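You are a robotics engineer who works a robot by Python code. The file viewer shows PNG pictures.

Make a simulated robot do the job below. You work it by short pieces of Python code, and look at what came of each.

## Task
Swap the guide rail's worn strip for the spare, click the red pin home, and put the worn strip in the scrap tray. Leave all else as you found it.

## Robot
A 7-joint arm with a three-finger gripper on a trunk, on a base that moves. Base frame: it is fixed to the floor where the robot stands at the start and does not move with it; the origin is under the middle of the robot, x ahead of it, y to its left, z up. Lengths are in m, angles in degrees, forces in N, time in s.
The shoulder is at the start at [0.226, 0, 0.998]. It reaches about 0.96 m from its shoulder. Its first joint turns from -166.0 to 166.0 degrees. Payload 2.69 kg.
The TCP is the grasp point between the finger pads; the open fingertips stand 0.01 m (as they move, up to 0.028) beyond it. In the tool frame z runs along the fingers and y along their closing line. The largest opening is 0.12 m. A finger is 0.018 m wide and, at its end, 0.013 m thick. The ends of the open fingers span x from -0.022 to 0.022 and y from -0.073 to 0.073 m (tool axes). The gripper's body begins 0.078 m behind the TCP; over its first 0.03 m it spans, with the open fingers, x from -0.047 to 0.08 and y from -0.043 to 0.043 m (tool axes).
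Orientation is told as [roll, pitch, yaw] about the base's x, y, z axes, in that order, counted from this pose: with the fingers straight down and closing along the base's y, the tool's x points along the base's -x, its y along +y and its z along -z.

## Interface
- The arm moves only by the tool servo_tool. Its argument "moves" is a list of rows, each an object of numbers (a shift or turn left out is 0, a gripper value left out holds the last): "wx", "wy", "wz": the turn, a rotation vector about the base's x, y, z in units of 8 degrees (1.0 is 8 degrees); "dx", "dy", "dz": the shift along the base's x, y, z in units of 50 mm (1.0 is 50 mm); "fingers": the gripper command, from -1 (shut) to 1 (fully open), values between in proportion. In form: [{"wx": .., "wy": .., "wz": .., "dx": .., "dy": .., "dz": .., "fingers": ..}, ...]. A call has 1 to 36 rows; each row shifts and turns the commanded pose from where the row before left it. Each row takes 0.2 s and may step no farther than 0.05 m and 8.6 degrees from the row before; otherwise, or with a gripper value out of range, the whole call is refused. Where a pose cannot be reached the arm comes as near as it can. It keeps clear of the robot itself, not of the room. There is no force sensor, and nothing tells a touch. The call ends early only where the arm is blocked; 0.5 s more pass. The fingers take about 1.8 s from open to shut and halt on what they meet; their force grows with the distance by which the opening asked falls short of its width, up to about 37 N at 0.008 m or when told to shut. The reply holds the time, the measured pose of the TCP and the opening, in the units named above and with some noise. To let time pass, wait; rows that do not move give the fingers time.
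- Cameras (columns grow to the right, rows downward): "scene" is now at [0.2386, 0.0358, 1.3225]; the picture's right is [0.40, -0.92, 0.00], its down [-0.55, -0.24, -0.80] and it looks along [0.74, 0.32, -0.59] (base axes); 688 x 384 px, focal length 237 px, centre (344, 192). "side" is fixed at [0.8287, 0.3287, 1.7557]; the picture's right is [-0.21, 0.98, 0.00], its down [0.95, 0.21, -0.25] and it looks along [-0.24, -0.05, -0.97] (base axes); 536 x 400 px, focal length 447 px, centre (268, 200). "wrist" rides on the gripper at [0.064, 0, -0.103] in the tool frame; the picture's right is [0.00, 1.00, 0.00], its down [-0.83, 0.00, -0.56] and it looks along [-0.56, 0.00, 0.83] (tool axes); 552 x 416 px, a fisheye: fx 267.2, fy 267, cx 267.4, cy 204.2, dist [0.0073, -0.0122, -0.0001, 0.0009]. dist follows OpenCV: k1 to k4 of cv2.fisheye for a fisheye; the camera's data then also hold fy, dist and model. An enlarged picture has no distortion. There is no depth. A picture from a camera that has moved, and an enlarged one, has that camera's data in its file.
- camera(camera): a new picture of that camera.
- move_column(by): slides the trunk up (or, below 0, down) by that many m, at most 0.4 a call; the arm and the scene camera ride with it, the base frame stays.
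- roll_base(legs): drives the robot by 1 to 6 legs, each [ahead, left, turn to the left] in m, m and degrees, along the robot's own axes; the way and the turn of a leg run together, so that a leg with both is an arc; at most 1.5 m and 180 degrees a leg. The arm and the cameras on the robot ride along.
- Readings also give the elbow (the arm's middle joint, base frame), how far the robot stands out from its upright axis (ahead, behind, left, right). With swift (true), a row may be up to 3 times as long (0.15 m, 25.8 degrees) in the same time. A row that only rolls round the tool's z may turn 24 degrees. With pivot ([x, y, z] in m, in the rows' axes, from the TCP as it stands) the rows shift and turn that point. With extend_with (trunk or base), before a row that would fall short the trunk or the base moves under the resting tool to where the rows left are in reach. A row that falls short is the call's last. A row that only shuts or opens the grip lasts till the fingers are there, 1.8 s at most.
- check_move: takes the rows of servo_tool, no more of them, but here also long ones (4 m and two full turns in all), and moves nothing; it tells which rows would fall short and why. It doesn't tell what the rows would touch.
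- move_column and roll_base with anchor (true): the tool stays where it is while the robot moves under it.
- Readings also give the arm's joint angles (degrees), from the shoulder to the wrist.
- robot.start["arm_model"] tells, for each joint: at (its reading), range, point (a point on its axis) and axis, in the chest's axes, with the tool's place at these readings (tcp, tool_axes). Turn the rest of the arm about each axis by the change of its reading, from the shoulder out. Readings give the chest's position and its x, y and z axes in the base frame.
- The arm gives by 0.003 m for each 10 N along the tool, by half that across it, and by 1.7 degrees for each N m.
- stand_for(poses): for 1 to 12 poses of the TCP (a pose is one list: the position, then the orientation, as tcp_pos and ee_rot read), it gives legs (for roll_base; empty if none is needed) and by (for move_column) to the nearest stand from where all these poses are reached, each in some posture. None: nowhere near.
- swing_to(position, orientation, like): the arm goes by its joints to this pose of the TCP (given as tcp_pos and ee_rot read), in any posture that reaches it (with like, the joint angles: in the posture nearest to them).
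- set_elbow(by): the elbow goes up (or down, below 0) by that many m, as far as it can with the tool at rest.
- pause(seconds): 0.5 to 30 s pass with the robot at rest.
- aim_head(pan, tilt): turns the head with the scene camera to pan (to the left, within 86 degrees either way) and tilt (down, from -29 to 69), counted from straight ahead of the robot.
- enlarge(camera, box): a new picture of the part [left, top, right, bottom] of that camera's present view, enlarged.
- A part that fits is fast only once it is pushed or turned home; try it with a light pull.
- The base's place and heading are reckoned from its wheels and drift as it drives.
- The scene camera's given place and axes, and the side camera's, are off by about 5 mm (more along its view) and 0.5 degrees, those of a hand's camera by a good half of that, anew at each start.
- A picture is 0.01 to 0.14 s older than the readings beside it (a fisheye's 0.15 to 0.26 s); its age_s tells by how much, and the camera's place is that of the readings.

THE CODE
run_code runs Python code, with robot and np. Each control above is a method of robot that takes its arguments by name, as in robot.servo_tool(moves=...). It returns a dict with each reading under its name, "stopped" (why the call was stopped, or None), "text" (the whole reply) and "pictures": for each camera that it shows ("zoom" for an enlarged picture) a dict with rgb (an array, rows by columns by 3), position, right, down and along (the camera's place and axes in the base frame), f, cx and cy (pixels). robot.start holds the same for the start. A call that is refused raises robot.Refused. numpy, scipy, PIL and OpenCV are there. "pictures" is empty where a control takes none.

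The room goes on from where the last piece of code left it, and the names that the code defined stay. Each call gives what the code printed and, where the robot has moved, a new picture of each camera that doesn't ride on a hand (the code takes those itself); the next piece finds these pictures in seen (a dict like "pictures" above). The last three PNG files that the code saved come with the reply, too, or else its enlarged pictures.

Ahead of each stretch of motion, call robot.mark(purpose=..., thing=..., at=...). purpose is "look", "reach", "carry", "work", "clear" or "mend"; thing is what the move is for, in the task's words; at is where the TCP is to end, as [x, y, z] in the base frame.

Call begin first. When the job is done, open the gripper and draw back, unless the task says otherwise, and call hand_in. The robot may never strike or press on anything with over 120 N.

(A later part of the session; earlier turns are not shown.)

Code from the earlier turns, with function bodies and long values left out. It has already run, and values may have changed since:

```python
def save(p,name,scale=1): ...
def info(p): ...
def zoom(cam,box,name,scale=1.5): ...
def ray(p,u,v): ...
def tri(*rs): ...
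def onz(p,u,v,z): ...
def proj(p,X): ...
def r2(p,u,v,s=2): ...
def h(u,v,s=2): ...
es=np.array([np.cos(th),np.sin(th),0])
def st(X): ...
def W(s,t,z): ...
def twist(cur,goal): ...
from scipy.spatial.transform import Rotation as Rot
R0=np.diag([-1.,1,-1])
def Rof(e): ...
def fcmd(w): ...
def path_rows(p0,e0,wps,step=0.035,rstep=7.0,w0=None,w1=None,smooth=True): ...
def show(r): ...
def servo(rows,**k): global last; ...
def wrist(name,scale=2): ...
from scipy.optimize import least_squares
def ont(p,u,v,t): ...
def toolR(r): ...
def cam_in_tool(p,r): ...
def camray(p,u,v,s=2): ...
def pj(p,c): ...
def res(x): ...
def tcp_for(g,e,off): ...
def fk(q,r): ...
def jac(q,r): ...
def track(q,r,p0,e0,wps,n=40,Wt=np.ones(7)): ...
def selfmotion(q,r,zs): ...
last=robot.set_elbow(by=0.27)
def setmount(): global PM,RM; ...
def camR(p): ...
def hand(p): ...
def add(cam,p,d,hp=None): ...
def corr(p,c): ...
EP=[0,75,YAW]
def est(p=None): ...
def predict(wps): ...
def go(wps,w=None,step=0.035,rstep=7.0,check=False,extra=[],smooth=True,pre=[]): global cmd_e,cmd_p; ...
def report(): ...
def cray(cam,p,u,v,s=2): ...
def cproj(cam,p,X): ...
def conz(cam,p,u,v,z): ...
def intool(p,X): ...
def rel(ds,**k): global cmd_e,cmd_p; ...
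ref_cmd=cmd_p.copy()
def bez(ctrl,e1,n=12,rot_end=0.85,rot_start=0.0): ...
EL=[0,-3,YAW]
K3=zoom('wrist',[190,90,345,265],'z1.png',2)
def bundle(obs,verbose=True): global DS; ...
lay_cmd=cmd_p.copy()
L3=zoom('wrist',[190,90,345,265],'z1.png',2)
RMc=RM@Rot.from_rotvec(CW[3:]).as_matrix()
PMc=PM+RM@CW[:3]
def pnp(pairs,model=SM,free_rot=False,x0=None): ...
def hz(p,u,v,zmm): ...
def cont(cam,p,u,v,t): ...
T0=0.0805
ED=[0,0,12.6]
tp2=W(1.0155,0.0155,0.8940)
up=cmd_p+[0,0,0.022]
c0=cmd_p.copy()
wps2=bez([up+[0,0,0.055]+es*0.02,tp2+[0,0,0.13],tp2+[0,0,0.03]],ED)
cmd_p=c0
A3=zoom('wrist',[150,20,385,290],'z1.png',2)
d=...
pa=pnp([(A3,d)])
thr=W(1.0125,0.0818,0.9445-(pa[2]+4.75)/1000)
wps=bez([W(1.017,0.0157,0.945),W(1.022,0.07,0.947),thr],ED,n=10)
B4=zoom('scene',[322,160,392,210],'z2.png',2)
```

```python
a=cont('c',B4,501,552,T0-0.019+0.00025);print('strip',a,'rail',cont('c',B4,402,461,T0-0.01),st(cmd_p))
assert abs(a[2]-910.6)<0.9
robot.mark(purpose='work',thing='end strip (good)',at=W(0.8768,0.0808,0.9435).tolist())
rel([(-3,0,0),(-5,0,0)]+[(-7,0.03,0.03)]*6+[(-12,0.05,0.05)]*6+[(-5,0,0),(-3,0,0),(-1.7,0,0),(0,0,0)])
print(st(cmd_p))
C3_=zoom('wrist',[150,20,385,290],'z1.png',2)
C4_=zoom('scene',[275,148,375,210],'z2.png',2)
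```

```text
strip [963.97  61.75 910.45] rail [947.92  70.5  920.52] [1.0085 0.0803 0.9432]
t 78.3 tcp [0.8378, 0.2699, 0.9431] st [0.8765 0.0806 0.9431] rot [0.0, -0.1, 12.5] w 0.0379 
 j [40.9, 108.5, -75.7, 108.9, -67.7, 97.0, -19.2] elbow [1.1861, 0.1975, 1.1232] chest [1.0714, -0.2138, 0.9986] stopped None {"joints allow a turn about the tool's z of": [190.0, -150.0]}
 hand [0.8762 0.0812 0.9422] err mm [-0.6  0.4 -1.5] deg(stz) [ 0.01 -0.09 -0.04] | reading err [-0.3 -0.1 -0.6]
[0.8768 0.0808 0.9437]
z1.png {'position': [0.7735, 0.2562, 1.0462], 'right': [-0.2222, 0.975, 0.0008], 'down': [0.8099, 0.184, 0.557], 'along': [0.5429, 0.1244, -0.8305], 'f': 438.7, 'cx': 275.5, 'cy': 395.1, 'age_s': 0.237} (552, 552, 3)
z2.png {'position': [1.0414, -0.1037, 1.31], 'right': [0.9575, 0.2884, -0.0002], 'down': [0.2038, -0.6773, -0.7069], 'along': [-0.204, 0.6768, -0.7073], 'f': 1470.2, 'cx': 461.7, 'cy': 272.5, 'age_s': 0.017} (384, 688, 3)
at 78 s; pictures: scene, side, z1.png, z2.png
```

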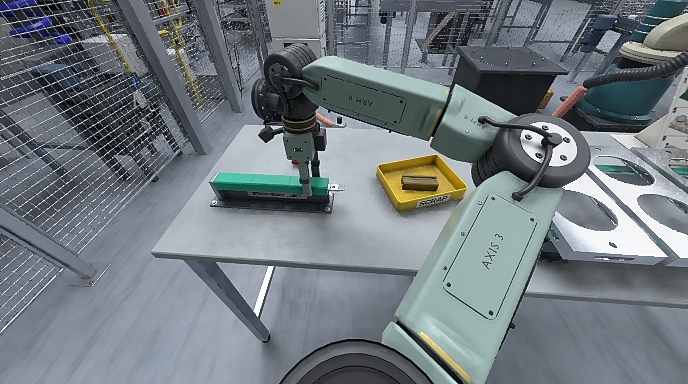

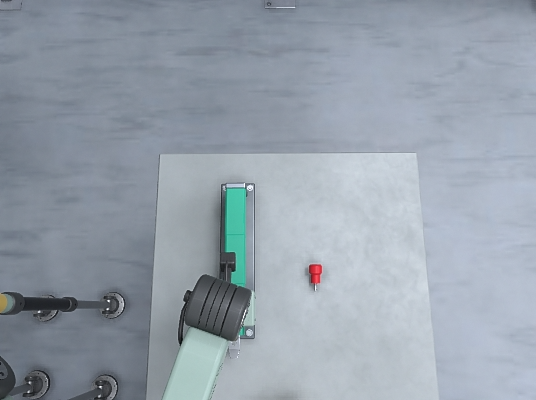

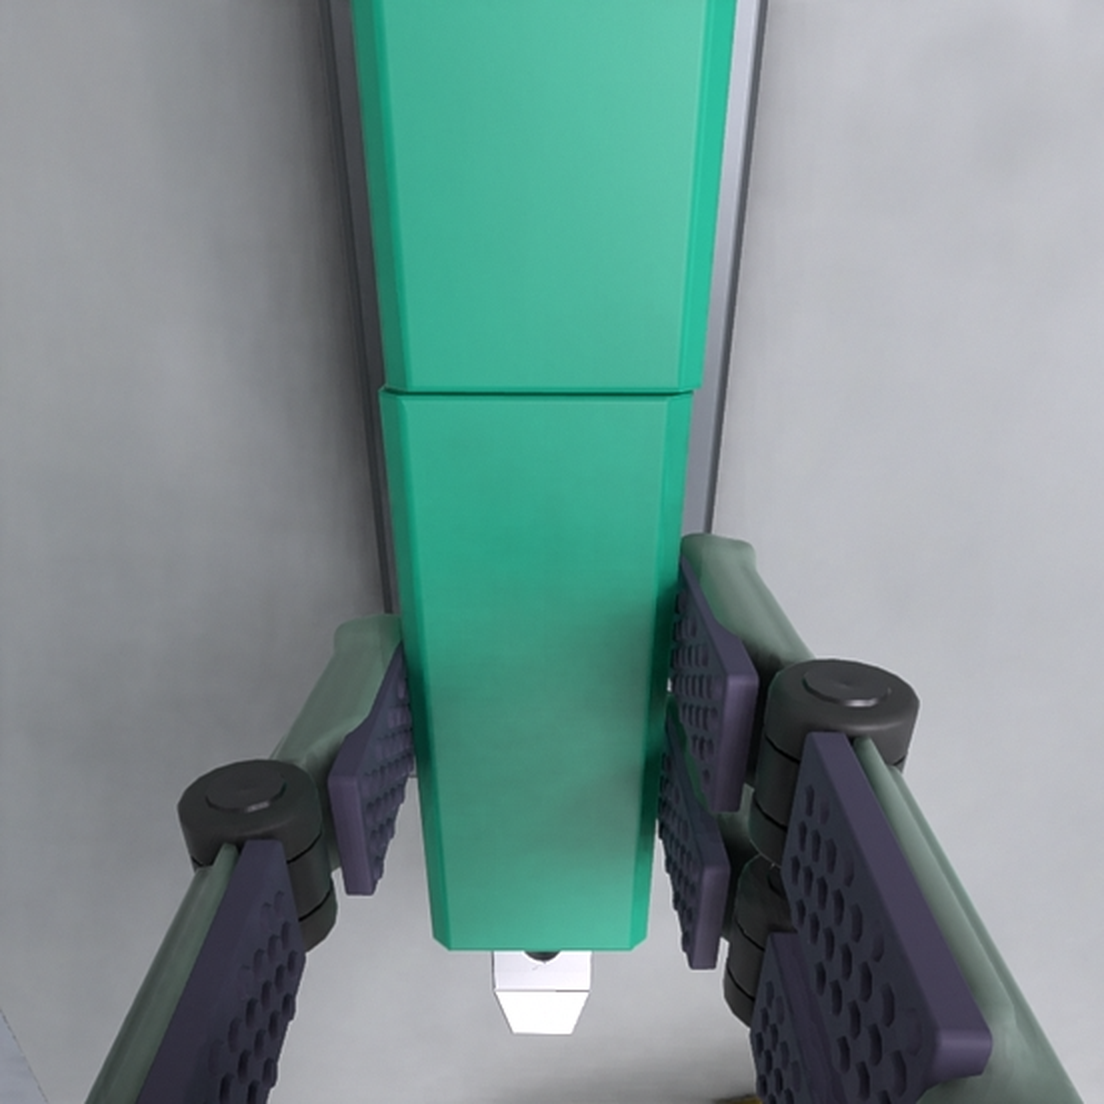

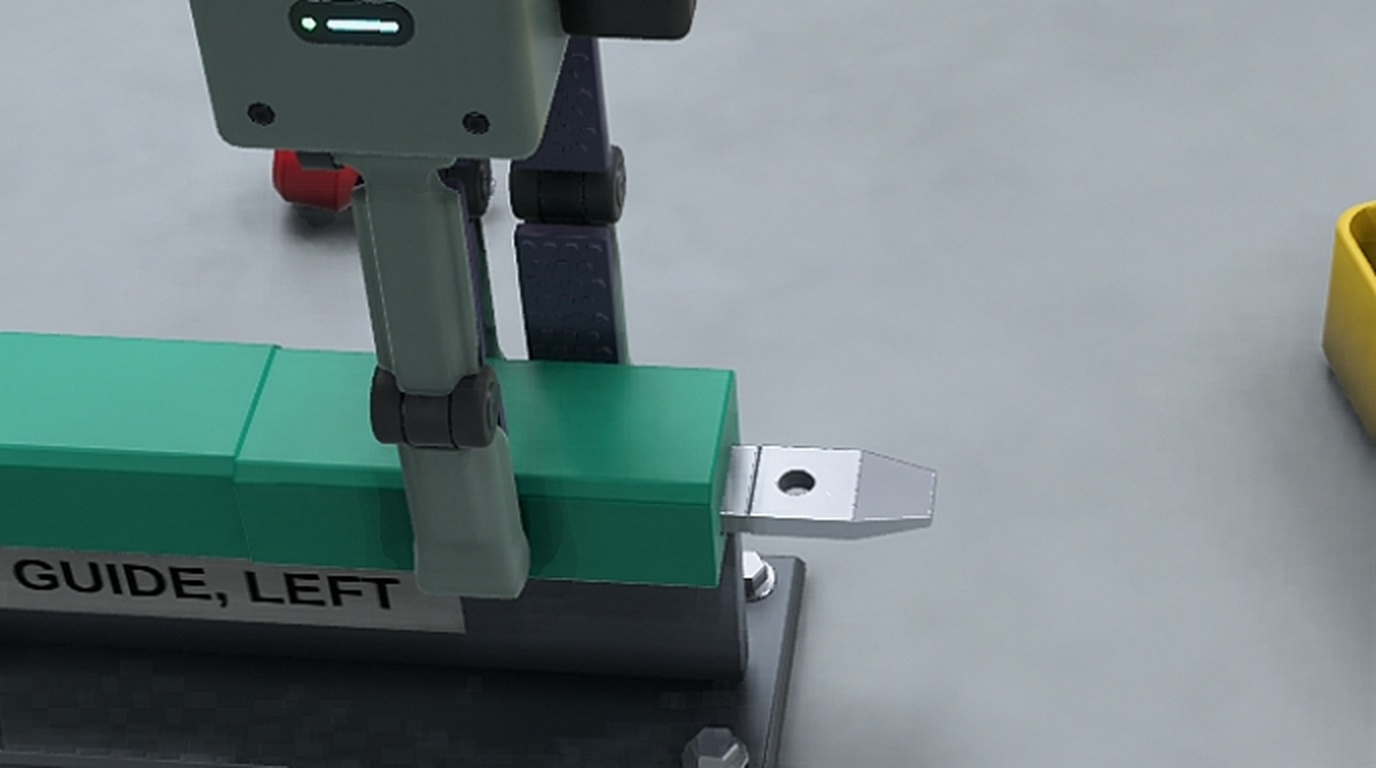

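```python
def circ(p,c,ax,r,n=360):
    u=np.cross(ax,[0,1,0]);u/=np.linalg.norm(u);v=np.cross(ax,u);a=np.linspace(0,2*np.pi,n,endpoint=False)
    X=c+r*(np.outer(np.cos(a),u)+np.outer(np.sin(a),v));C=(X/1000-PMc)@RMc
    return (np.array([p['cx'],p['cy']])+p['f']*C[:,:2]/C[:,2:]+0.5)*2-0.5
def pinfeat(p,pose,dm):
    x,y,z,al,be=pose;al,be=np.radians([al,be]);ax=np.array([-np.sin(al)*np.cos(be),np.sin(be),np.cos(al)*np.cos(be)])
    c=np.array([x,y,z]);top=c-ax*9.5
    rt,hc,hl,nl,tl=dm
    a=circ(p,top,ax,rt);b=circ(p,top+ax*hc,ax,13);l=circ(p,top+ax*hl,ax,13);n=circ(p,top+ax*nl,ax,9);t=circ(p,top+ax*tl,ax,1.5)
    mid=lambda q:(q[:,0].min()+q[:,0].max())/2
    return np.array([a[:,0].min(),a[:,0].max(),a[:,1].min(),a[:,1].max(),b[:,0].min(),b[:,0].max(),b[:,1].max(),l[:,1].max(),mid(n),n[:,1].max(),mid(t),t[:,1].max()])
refK=np.array([405,650,401,558,381,678,606,713,533,820,532,856.])
s_=least_squares(lambda x:np.r_[pinfeat(K3,[x[0],x[1],x[2],75,x[3]],x[4:])-refK,(x[7]-36)/0.5,(x[8]-53)/0.5],[0,0,18,0,10.4,2.8,16,36,53]);print(s_.x.round(2),s_.fun.round(1))
DM=s_.x[4:];pose_ref=np.array([*s_.x[:3],75,s_.x[3]])
def pinfit(p,f):
    s_=least_squares(lambda x:(pinfeat(p,x,DM)-np.array(f,float))[~np.isnan(np.array(f,float))],pose_ref);print('pin pose',s_.x.round(2),'res',s_.fun.round(1));return s_.x
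pl=pinfit(L3,[416,672,423,584,390,699,633,742,541,856,539,893])
print(pose_ref,st(lay_cmd))
```

```text
[-0.42 -0.21 18.68  0.44 10.51  2.97 16.14 36.63 52.88] [ 1.2  0.6 -0.4  0.6 -1.1 -0.5  0.1  0.  -1.2 -0.4  1.   0.1  1.3 -0.2]
pin pose [-0.05  1.09 13.1  76.35 -0.26] res [ 1.9 -0.9 -1.2 -0.6 -0.1 -0.8 -0.2  2.4 -0.4 -0.6  0.4  0.2]
[-0.418  -0.2106 18.6838 75.      0.4422] [0.7994 0.235  0.8908]
at 78 s; pictures: none, as the robot has not moved
```

```python
robot.mark(purpose='clear',thing='end strip (good)',at=(cmd_p+[0,0,0.025]).tolist())
rel([(0,0,0,0.056)])
ghead=lay_cmd+Rof(EL).as_matrix()@R0@(pl[:3]/1000);print(st(ghead))
EL2=[0,-1.7,12.5];tl2=tcp_for(ghead,EL2,np.array([-0.0004,-0.0002,0.0182]));print(st(tl2))
up=cmd_p+[0,0,0.024]
c0=cmd_p.copy();cmd_p=up;wps2=bez([up+[0,0,0.055],tl2+[0,0,0.13],tl2+[0,0,0.03]],EL2);cmd_p=c0
wps=[(up,ED)]+wps2+[(tl2+[0,0,0.003],EL2)]
print(np.array([st(p) for p,_ in wps]));predict(wps)
robot.mark(purpose='reach',thing='red pin',at=tl2.tolist())
go(wps,w=0.05,step=0.028,extra=[{'dz':float(-0.003/0.05)},{'dz':0.0},{'dz':0.0}]);cmd_p=tl2.copy()
D3=zoom('wrist',[190,90,345,265],'z1.png',2)
D4=zoom('scene',[270,125,365,185],'z2.png',2)
```

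```text
t 79.1 tcp [0.8365, 0.2702, 0.9423] st [0.8753 0.0812 0.9423] rot [0.0, -0.1, 12.5] w 0.0563 
 j [40.8, 108.5, -75.7, 108.9, -67.7, 97.0, -19.1] elbow [1.1843, 0.1974, 1.1215] chest [1.0711, -0.2139, 0.9986] stopped None {"joints allow a turn about the tool's z of": [190.0, -150.0]}
 hand [0.8763 0.0807 0.9424] err mm [-0.5 -0.  -1.3] deg(stz) [-0.08 -0.18 -0.12] | reading err [-1.5  0.4 -1.4]
[0.8001 0.2361 0.8777]
[0.7992 0.2363 0.8959]
[[0.8768 0.0808 0.9677]
 [0.8753 0.0838 0.9803]
 [0.871  0.0923 0.9906]
 [0.8647 0.1051 0.9984]
 [0.8567 0.1211 1.0035]
 [0.8476 0.1393 1.0057]
 [0.838  0.1585 1.0049]
 [0.8284 0.1778 1.0009]
 [0.8193 0.196  0.9934]
 [0.8113 0.212  0.9823]
 [0.8049 0.2248 0.9675]
 [0.8007 0.2332 0.9488]
 [0.7992 0.2363 0.9259]
 [0.7992 0.2363 0.8989]]
pred end q [ 15. 104. -89.  70. -78.  97. -35.] elbow [1.0641 0.0019 1.0893] min elbow z 1.089 q max [ 41. 113. -73. 109. -65. 104. -19.] q min [ 15. 104. -89.  67. -78.  97. -37.]
t 82.4 tcp [0.729, 0.4049, 0.8922] st [0.7998 0.2361 0.8922] rot [0.1, -1.6, 12.5] w 0.0504 
 j [15.5, 104.1, -89.3, 70.6, -77.8, 96.6, -35.1] elbow [1.0397, 0.2351, 1.0858] chest [1.0711, -0.2138, 0.9986] stopped None {"joints allow a turn about the tool's z of": [210.0, -130.0]}
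 hand [0.7997 0.2369 0.8923] err mm [ 0.5  0.6 -6.6] deg(stz) [-0.07  0.03 -0.04] | reading err [ 0.6 -0.2 -6.7]
z1.png {'position': [0.662, 0.3911, 0.9945], 'right': [-0.2204, 0.9754, -0.0007], 'down': [0.7948, 0.18, 0.5797], 'along': [0.5656, 0.1272, -0.8149], 'f': 779.4, 'cx': 275.4, 'cy': 366.0, 'age_s': 0.228} (552, 552, 3)
z2.png {'position': [1.041, -0.1037, 1.31], 'right': [0.9575, 0.2886, 0.0], 'down': [0.2041, -0.6772, -0.7069], 'along': [-0.204, 0.6768, -0.7073], 'f': 1519.2, 'cx': 513.6, 'cy': 428.8, 'age_s': 0.042} (384, 688, 3)
at 82 s; pictures: scene, side, z1.png, z2.png
```

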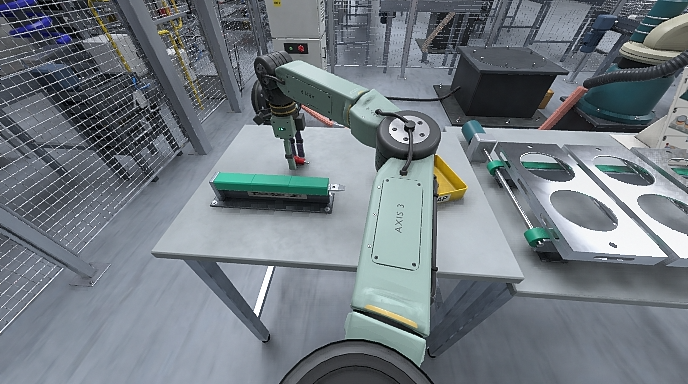

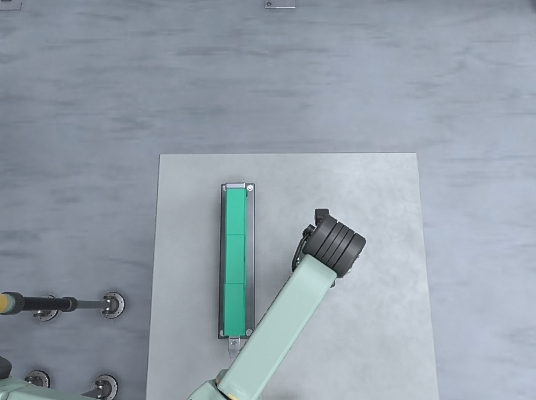

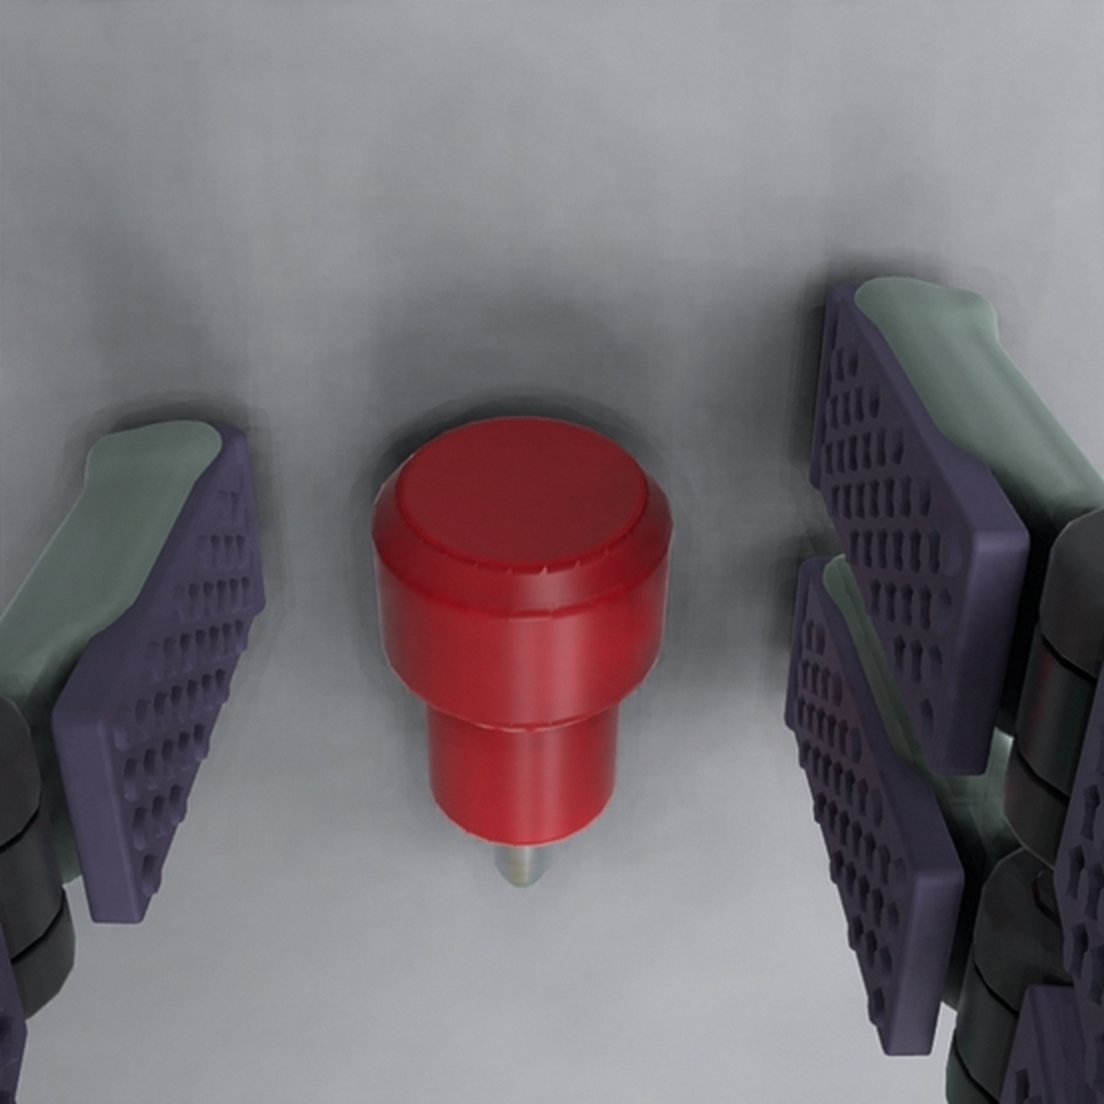

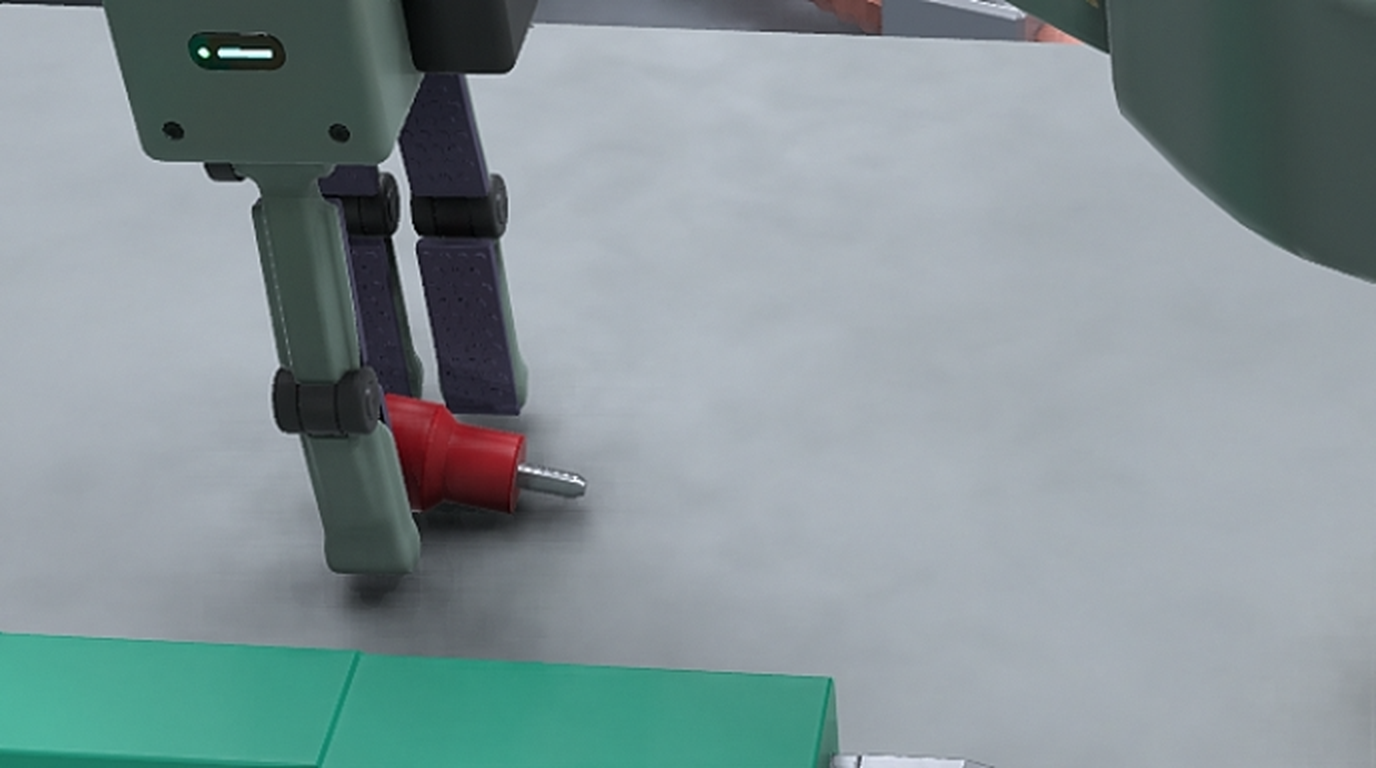

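```python
p2=pinfit(D3,[401,648,419,570,372,674,617,727,522,845,521,886])
```

```text
pin pose [-1.17 -0.72 16.84 77.72 -0.55] res [ 0.  -1.1 -1.2 -0.9  1.8 -0.5  0.1  2.5 -0.2 -0.7  0.1  0.3]
at 82 s; pictures: none, as the robot has not moved
```

```python
rel([(0.7,-0.4,-0.5,0.032),(0,0,0,0.0),(0,0,0,0.0)])
E3_=zoom('wrist',[190,90,345,265],'z1.png',2)
E4_=zoom('scene',[270,125,365,185],'z2.png',2)
```

```text
t 84.2 tcp [0.7298, 0.4056, 0.8935] st [0.8007 0.2366 0.8935] rot [0.1, -1.6, 12.5] w 0.0257 
 j [15.6, 104.1, -89.3, 70.7, -77.8, 96.6, -35.2] elbow [1.0372, 0.234, 1.0879] chest [1.0711, -0.2138, 0.9986] stopped None {"joints allow a turn about the tool's z of": [210.0, -130.0]}
 hand [0.8012 0.2364 0.8937] err mm [ 1.3  0.5 -1.7] deg(stz) [-0.06  0.07 -0.02] | reading err [ 0.8  0.7 -1.9]
z1.png {'position': [0.6637, 0.3909, 0.9959], 'right': [-0.2208, 0.9753, -0.0004], 'down': [0.7951, 0.1802, 0.5791], 'along': [0.5649, 0.1275, -0.8153], 'f': 779.4, 'cx': 275.4, 'cy': 366.0, 'age_s': 0.225} (552, 552, 3)
z2.png {'position': [1.041, -0.1037, 1.31], 'right': [0.9575, 0.2886, 0.0], 'down': [0.2041, -0.6772, -0.7069], 'along': [-0.204, 0.6768, -0.7073], 'f': 1519.2, 'cx': 513.6, 'cy': 428.8, 'age_s': 0.038} (384, 688, 3)
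at 84 s; pictures: scene, side, z1.png, z2.png
```

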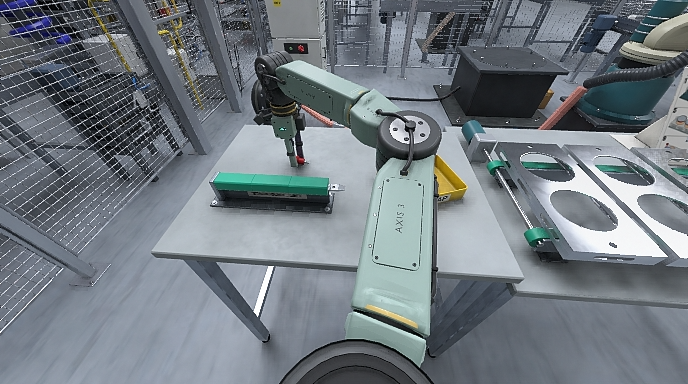

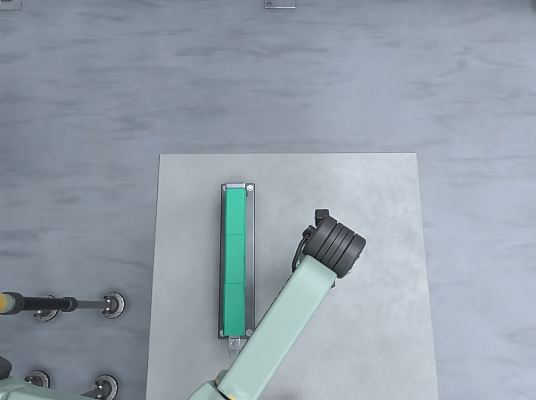

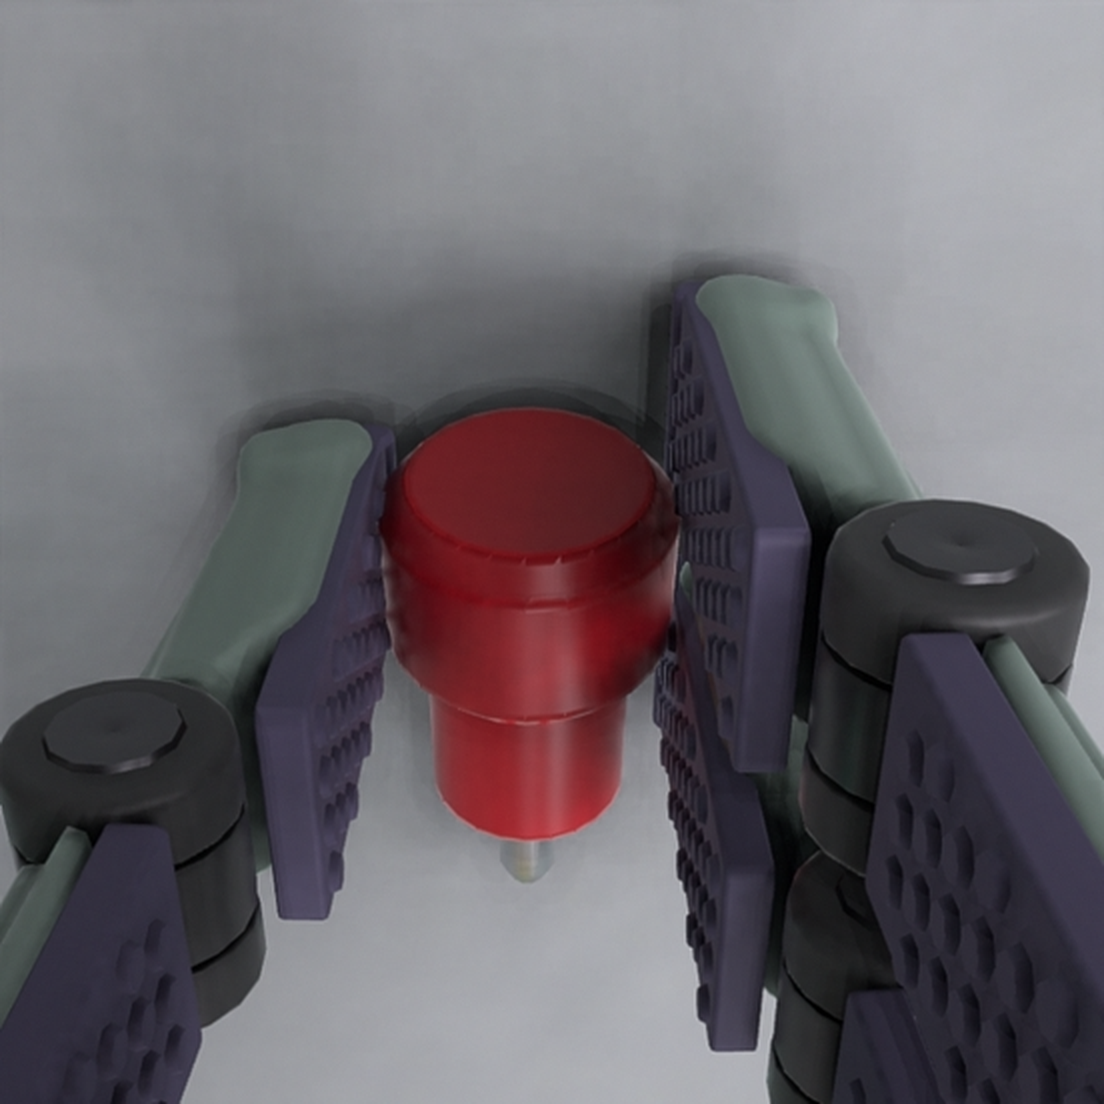

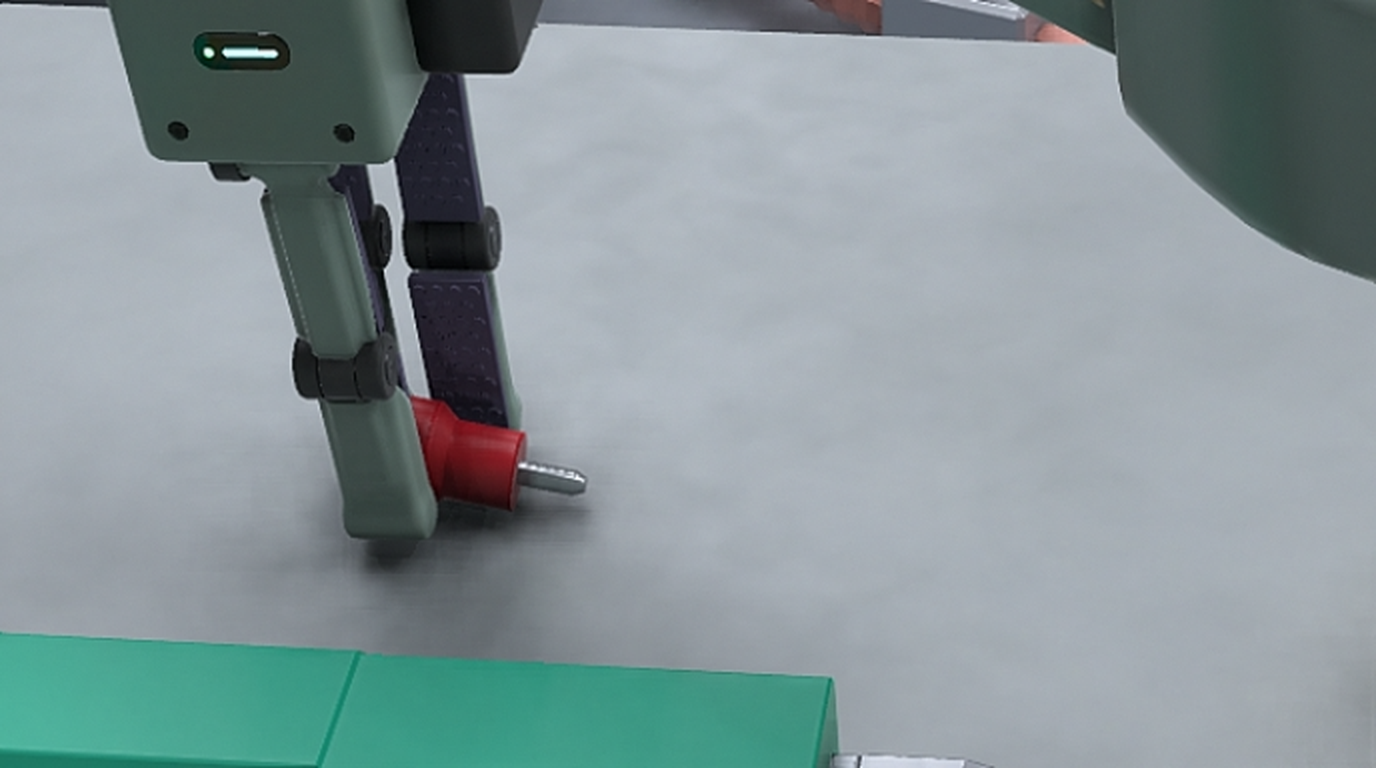

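```python
p3=pinfit(E3_,[406,653,410,558,380,680,606,720,528.5,838,527,882])
# head centre of the reference pose, in the commanded frame
gref=ref_cmd+Rof(EP).as_matrix()@R0@(pose_ref[:3]/1000);print(st(gref),EP)
def ins_pose(pp):
    al,be=np.radians(pp[3:5]);ax=np.array([-np.sin(al)*np.cos(be),np.sin(be),np.cos(al)*np.cos(be)])
    Rt=Rof([0,pp[3],12.5]).as_matrix()@R0;a=Rt@ax
    al,be=np.radians(pose_ref[3:5]);aref=Rof(EP).as_matrix()@R0@np.array([-np.sin(al)*np.cos(be),np.sin(be),np.cos(al)*np.cos(be)])
    aref=(aref+np.array([0,0,-1.]))/2
    Rn=Rot.from_rotvec(np.cross(a,aref))*Rof([0,pp[3],12.5]);e=list(Rn.as_euler('xyz',degrees=True))
    return tcp_for(gref,e,pp[:3]/1000),e
ti,EI=ins_pose(p3);print(st(ti),EI)
up=cmd_p+[0,0,0.015]
c0=cmd_p.copy();cmd_p=up;wps=[(up,EL2)]+bez([up+[0,0,0.13],ti+W(0,0.02,0.075),ti],EI,n=14,rot_start=0.1,rot_end=0.9);cmd_p=c0
print(np.array([np.r_[st(p),e[1]] for p,e in wps]))
o=track(last['joint angles'],last,last['tcp_pos'],last['ee_rot'],wps,n=3)
print(np.array([np.r_[q,e] for q,e in o[2::3]]).round(2))
```

```text
pin pose [-0.48 -0.19 17.19 78.22 -0.34] res [ 0.9 -0.1 -0.5 -0.  -0.3 -0.5  0.1  0.3 -0.5 -0.   0.4  0.2]
[0.9356 0.0807 0.9804] [0, 75, 12.5]
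[0.9524 0.0808 0.9844] [np.float64(2.726457751125274), np.float64(78.20820261774497), np.float64(15.169004467169241)]
[[ 0.7999  0.2359  0.9104 -1.7   ]
 [ 0.8021  0.2339  0.9366 -1.7   ]
 [ 0.8083  0.2283  0.9594  2.5815]
 [ 0.8179  0.2197  0.9788  9.7172]
 [ 0.8301  0.2086  0.995  16.8529]
 [ 0.8443  0.1956  1.008  23.9885]
 [ 0.8599  0.1811  1.0177 31.1241]
 [ 0.8761  0.1658  1.0243 38.2596]
 [ 0.8923  0.1502  1.0277 45.3949]
 [ 0.9079  0.1349  1.028  52.53  ]
 [ 0.9221  0.1203  1.0253 59.6647]
 [ 0.9344  0.1071  1.0195 66.7987]
 [ 0.9439  0.0957  1.0107 73.931 ]
 [ 0.9502  0.0868  0.999  78.2082]
 [ 0.9524  0.0808  0.9844 78.2082]]
[[ 15.25 105.43 -88.51  69.56 -76.98  98.07 -35.61   1.06   0.     1.1 ]
 [ 15.08 107.36 -87.28  68.22 -75.75 100.16 -36.26   1.06  -0.     1.11]
 [ 18.38 107.96 -83.86  70.12 -73.34  99.48 -36.31   1.08  -0.01   1.11]
 [ 23.87 107.09 -79.06  74.09 -70.22  96.93 -36.09   1.11  -0.02   1.11]
 [ 29.56 105.29 -74.42  78.53 -67.26  94.24 -35.89   1.15  -0.03   1.1 ]
 [ 35.2  102.58 -70.11  83.18 -64.49  91.53 -35.85   1.18  -0.04   1.09]
 [ 40.58  99.   -66.26  87.83 -61.9   88.88 -36.06   1.21  -0.06   1.07]
 [ 45.58  94.66 -62.98  92.31 -59.48  86.35 -36.59   1.24  -0.07   1.04]
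 [ 50.15  89.65 -60.34  96.52 -57.2   84.01 -37.46   1.26  -0.09   1.01]
 [ 54.25  84.1  -58.38 100.37 -55.06  81.89 -38.7    1.28  -0.11   0.98]
 [ 57.89  78.09 -57.09 103.78 -53.06  80.02 -40.32   1.29  -0.13   0.94]
 [ 61.07  71.71 -56.47 106.7  -51.24  78.43 -42.31   1.29  -0.15   0.9 ]
 [ 63.8   65.02 -56.5  109.06 -49.65  77.12 -44.68   1.29  -0.17   0.86]
 [ 65.98  60.14 -57.21 110.75 -49.01  76.78 -46.55   1.28  -0.19   0.84]
 [ 67.56  58.18 -58.49 111.97 -49.87  77.36 -47.37   1.28  -0.2    0.82]]
at 84 s; pictures: none, as the robot has not moved
```

```python
liftp=cmd_p+W(0.0,0.0,0.10)
q_l=track(last['joint angles'],last,last['tcp_pos'],last['ee_rot'],[(liftp,EL2)],n=10)[-1][0];print(q_l.round(1))
hi=ti+np.array([0,0,0.035])
q_h=track([78.1,108.7,-95.6,111.7,5.1,58.1,-94.7],last,[0.9136,0.2881,0.9846],[-0.1,74.9,12.5],[(hi,EI)],n=10)[-1];print(q_h[0].round(1),q_h[1]);q_h=q_h[0]
al=np.radians(p3[3]);tip_t=(p3[:3]+43.5*np.array([-np.sin(al),0,np.cos(al)]))/1000
for a in np.linspace(0,1,11):
    q=q_l+(q_h-q_l)*a;p,Rt,js,_=fk(q,last)
    print(round(a,1),'tcp',st(p),'tip',st(p+Rt@tip_t),'low finger z',round((p+Rt@np.array([-0.022,0,0.027]))[2],3),'elbow z',round(js[3][2],3))
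o=track(q_h,last,hi,EI,[(ti-[0,0,0.036],EI)],n=5);print(o[-1])
```

```text
[ 12.  111.6 -85.6  60.8 -73.9 105.3 -39.3]
[ 78.9 108.5 -92.3 111.2   8.   59.1 -93.7] [ 1.3306 -0.2473  1.1114]
0.0 tcp [0.7999 0.2359 0.9954] tip [0.8437 0.2356 0.9706] low finger z 0.969 elbow z 1.133
0.1 tcp [0.8187 0.2249 0.9815] tip [0.8594 0.2265 0.9518] low finger z 0.953 elbow z 1.131
0.2 tcp [0.8364 0.2097 0.971 ] tip [0.8729 0.212  0.9364] low finger z 0.94 elbow z 1.129
0.3 tcp [0.8526 0.1914 0.9646] tip [0.884  0.1937 0.9253] low finger z 0.932 elbow z 1.127
0.4 tcp [0.8675 0.1716 0.9625] tip [0.8928 0.1731 0.9191] low finger z 0.928 elbow z 1.125
0.5 tcp [0.8811 0.1515 0.9648] tip [0.8997 0.1518 0.9181] low finger z 0.93 elbow z 1.123
0.6 tcp [0.894  0.1324 0.9712] tip [0.9053 0.1316 0.9221] low finger z 0.937 elbow z 1.12
0.7 tcp [0.9068 0.1153 0.9809] tip [0.9106 0.1137 0.9307] low finger z 0.947 elbow z 1.118
0.8 tcp [0.9203 0.1009 0.993 ] tip [0.9167 0.0991 0.9428] low finger z 0.961 elbow z 1.116
0.9 tcp [0.9353 0.0895 1.0062] tip [0.9247 0.0883 0.957 ] low finger z 0.977 elbow z 1.114
1.0 tcp [0.9524 0.0808 1.0194] tip [0.9356 0.0811 0.9719] low finger z 0.992 elbow z 1.111
(array([ 77.446 , 103.1316, -99.3645, 112.2231,   3.5309,  56.5484, -99.0249]), array([ 1.338 , -0.2373,  1.0747]))
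at 84 s; pictures: none, as the robot has not moved
```

```python
def sim(liftp,eL,hi):
    q_l=track(last['joint angles'],last,last['tcp_pos'],last['ee_rot'],[(liftp,eL)],n=10)[-1][0]
    q_h=track([78.1,108.7,-95.6,111.7,5.1,58.1,-94.7],last,[0.9136,0.2881,0.9846],[-0.1,74.9,12.5],[(hi,EI)],n=10)[-1][0]
    print(q_l.round(1),q_h.round(1))
    for a in np.linspace(0,1,11):
        q=q_l+(q_h-q_l)*a;p,Rt,js,_=fk(q,last)
        print(round(a,1),'tcp',st(p),'tip',st(p+Rt@tip_t),'elbow z',round(js[3][2],3))
    return q_h
liftp=cmd_p+W(0.025,-0.015,0.135);hi=ti+W(0.005,0,0.055)
q_h=sim(liftp,EL2,hi)
print(track(q_h,last,hi,EI,[(ti-[0,0,0.036],EI)],n=5)[-1])
```

```text
[ 16.1 114.4 -82.9  63.5 -71.6 107.9 -39.3] [ 79.6 109.9 -90.5 110.1   9.1  60.7 -92.2]
0.0 tcp [0.8249 0.2209 1.0304] tip [0.8687 0.2206 1.0056] elbow z 1.151
0.1 tcp [0.841  0.2099 1.0147] tip [0.8818 0.2114 0.9851] elbow z 1.148
0.2 tcp [0.8559 0.195  1.0024] tip [0.8926 0.1974 0.968 ] elbow z 1.145
0.3 tcp [0.8694 0.1775 0.9942] tip [0.901  0.1798 0.9551] elbow z 1.142
0.4 tcp [0.8816 0.1588 0.9904] tip [0.9073 0.1603 0.9471] elbow z 1.139
0.5 tcp [0.8928 0.1402 0.991 ] tip [0.9117 0.1406 0.9444] elbow z 1.136
0.6 tcp [0.9035 0.1229 0.9958] tip [0.9151 0.1221 0.9469] elbow z 1.133
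0.7 tcp [0.9145 0.1079 1.0042] tip [0.9185 0.1062 0.954 ] elbow z 1.13
0.8 tcp [0.9266 0.0958 1.015 ] tip [0.9232 0.094  0.9648] elbow z 1.127
0.9 tcp [0.9406 0.0869 1.0272] tip [0.9302 0.0857 0.978 ] elbow z 1.124
1.0 tcp [0.9574 0.0808 1.0394] tip [0.9406 0.0811 0.9919] elbow z 1.121
(array([ 77.4437, 103.1454, -99.3744, 112.2231,   3.5496,  56.5492, -99.0417]), array([ 1.3379, -0.2373,  1.0748]))
at 84 s; pictures: none, as the robot has not moved
```

```python
robot.mark(purpose='carry',thing='red pin',at=ti.tolist())
go(bez([cmd_p+[0,0,0.07],liftp],EL2,n=6),step=0.035)
last=robot.swing_to(position=[float(x) for x in hi],orientation=[float(x) for x in EI],like=[float(x) for x in q_h]);show(last)
cmd_p=hi.copy();cmd_e=list(EI);report()
F3_=zoom('wrist',[190,90,345,290],'z1.png',2)
```

```text
t 85.9 tcp [0.7567, 0.396, 1.0303] st [0.8249 0.2214 1.0303] rot [0.1, -1.6, 12.5] w 0.0257 
 j [16.0, 114.3, -82.9, 63.3, -71.7, 107.9, -39.4] elbow [1.0389, 0.2106, 1.152] chest [1.0711, -0.2138, 0.9985] stopped None {"joints allow a turn about the tool's z of": [210.0, -130.0]}
 hand [0.8256 0.2218 1.0314] err mm [0.8 0.9 1. ] deg(stz) [-0.03  0.05 -0.11] | reading err [-0.   0.5 -0.1]
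t 88.7 tcp [0.9163, 0.288, 1.0401] st [0.9571 0.0812 1.0401] rot [2.2, 78.3, 14.7] w 0.0257 
 j [79.5, 106.0, -87.7, 110.0, 4.2, 60.3, -87.5] elbow [1.3577, 0.0473, 1.098] chest [1.0712, -0.2138, 0.9985] stopped None {}
 hand [0.9567 0.0824 1.0394] err mm [-0.6  1.6  0. ] deg(stz) [-0.1  -0.03  0.07] | reading err [-0.3  0.4  0.7]
z1.png {'position': [1.0023, 0.3078, 1.1246], 'right': [-0.2179, 0.9759, 0.0128], 'down': [0.6949, 0.1643, -0.7], 'along': [-0.6853, -0.1437, -0.714], 'f': 679.4, 'cx': 275.5, 'cy': 319.0, 'age_s': 0.229} (552, 552, 3)
at 89 s; pictures: scene, side, z1.png
```

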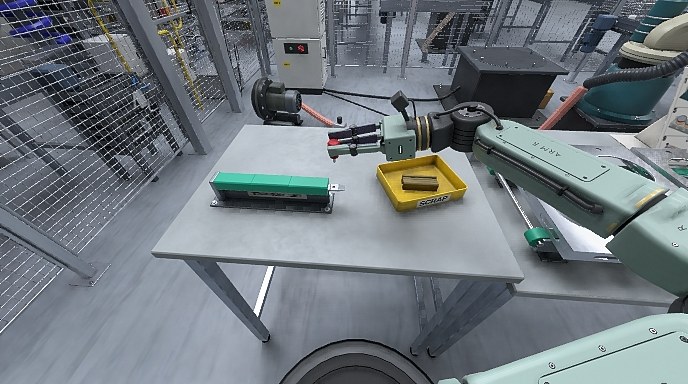

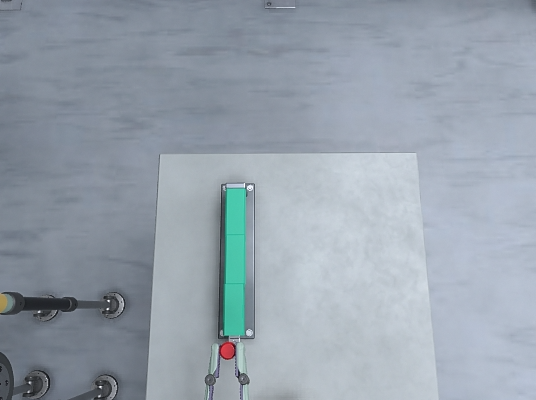

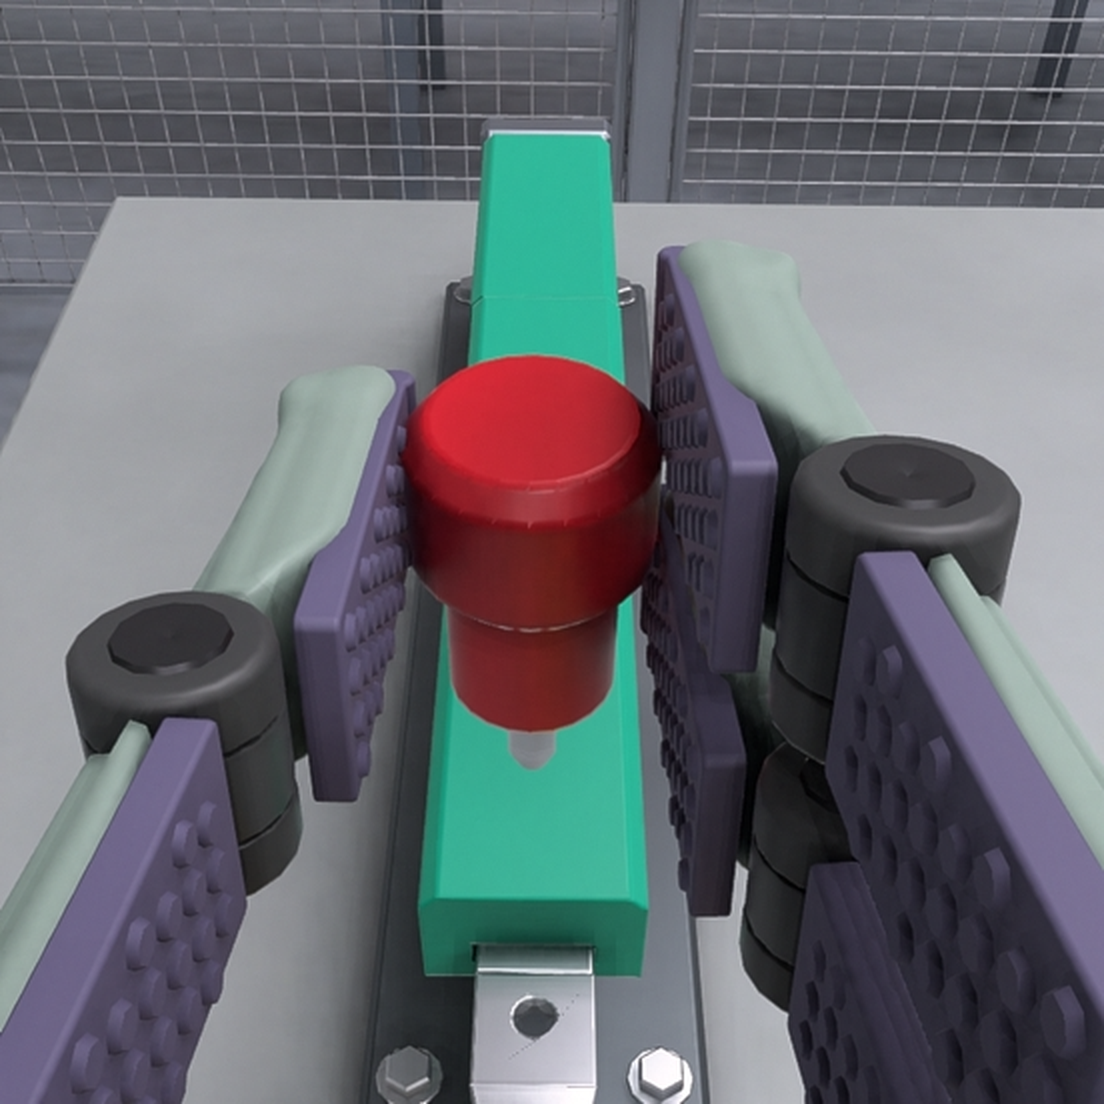

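```python
predict([(ti-[0,0,0.036],EI)])
go(bez([ti+[0,0,0.02],ti-[0,0,0.009]],EI,n=6),step=0.015,extra=[{'dz':0.0},{'dz':0.0},{'dz':0.0}])
G3_=zoom('wrist',[190,90,345,265],'z1.png',2)
G4_=zoom('scene',[305,148,365,210],'z2.png',2)
G5_=zoom('wrist',[235,195,295,255],'z3.png',2)
```

```text
pred end q [ 78.  99. -97. 112.  -2.  56. -94.] elbow [ 1.3429 -0.2395  1.0527] min elbow z 1.053 q max [ 79. 106. -88. 112.   4.  60. -88.] q min [ 78.  99. -97. 110.  -2.  56. -94.]
t 90.7 tcp [0.9109, 0.2867, 0.9742] st [0.9515 0.0811 0.9742] rot [2.3, 78.2, 14.8] w 0.0257 
 j [78.4, 101.7, -94.2, 112.3, 0.6, 57.2, -92.7] elbow [1.3634, 0.0546, 1.069] chest [1.071, -0.2139, 0.998] stopped None {"joints allow a turn about the tool's z of": [60.0, -130.0]}
 hand [0.9517 0.0804 0.9738] err mm [-0.7 -0.4 -1.6] deg(stz) [-0.12 -0.09  0.07] | reading err [-0.9  0.3 -1.2]
z1.png {'position': [0.9977, 0.3048, 1.0591], 'right': [-0.2179, 0.976, 0.0124], 'down': [0.6958, 0.1643, -0.6992], 'along': [-0.6844, -0.1437, -0.7148], 'f': 779.4, 'cx': 275.4, 'cy': 366.0, 'age_s': 0.245} (552, 552, 3)
z2.png {'position': [1.041, -0.1037, 1.3091], 'right': [0.9575, 0.2886, 0.0], 'down': [0.2041, -0.6773, -0.7069], 'along': [-0.204, 0.6768, -0.7074], 'f': 1470.2, 'cx': 399.7, 'cy': 272.5, 'age_s': 0.025} (384, 688, 3)
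z3.png {'position': [0.9977, 0.3048, 1.0591], 'right': [-0.2179, 0.976, 0.0124], 'down': [0.6958, 0.1643, -0.6992], 'along': [-0.6844, -0.1437, -0.7148], 'f': 2059.2, 'cx': 294.9, 'cy': 112.2, 'age_s': 0.245} (552, 552, 3)
at 91 s; pictures: scene, side, z1.png, z2.png, z3.png
```

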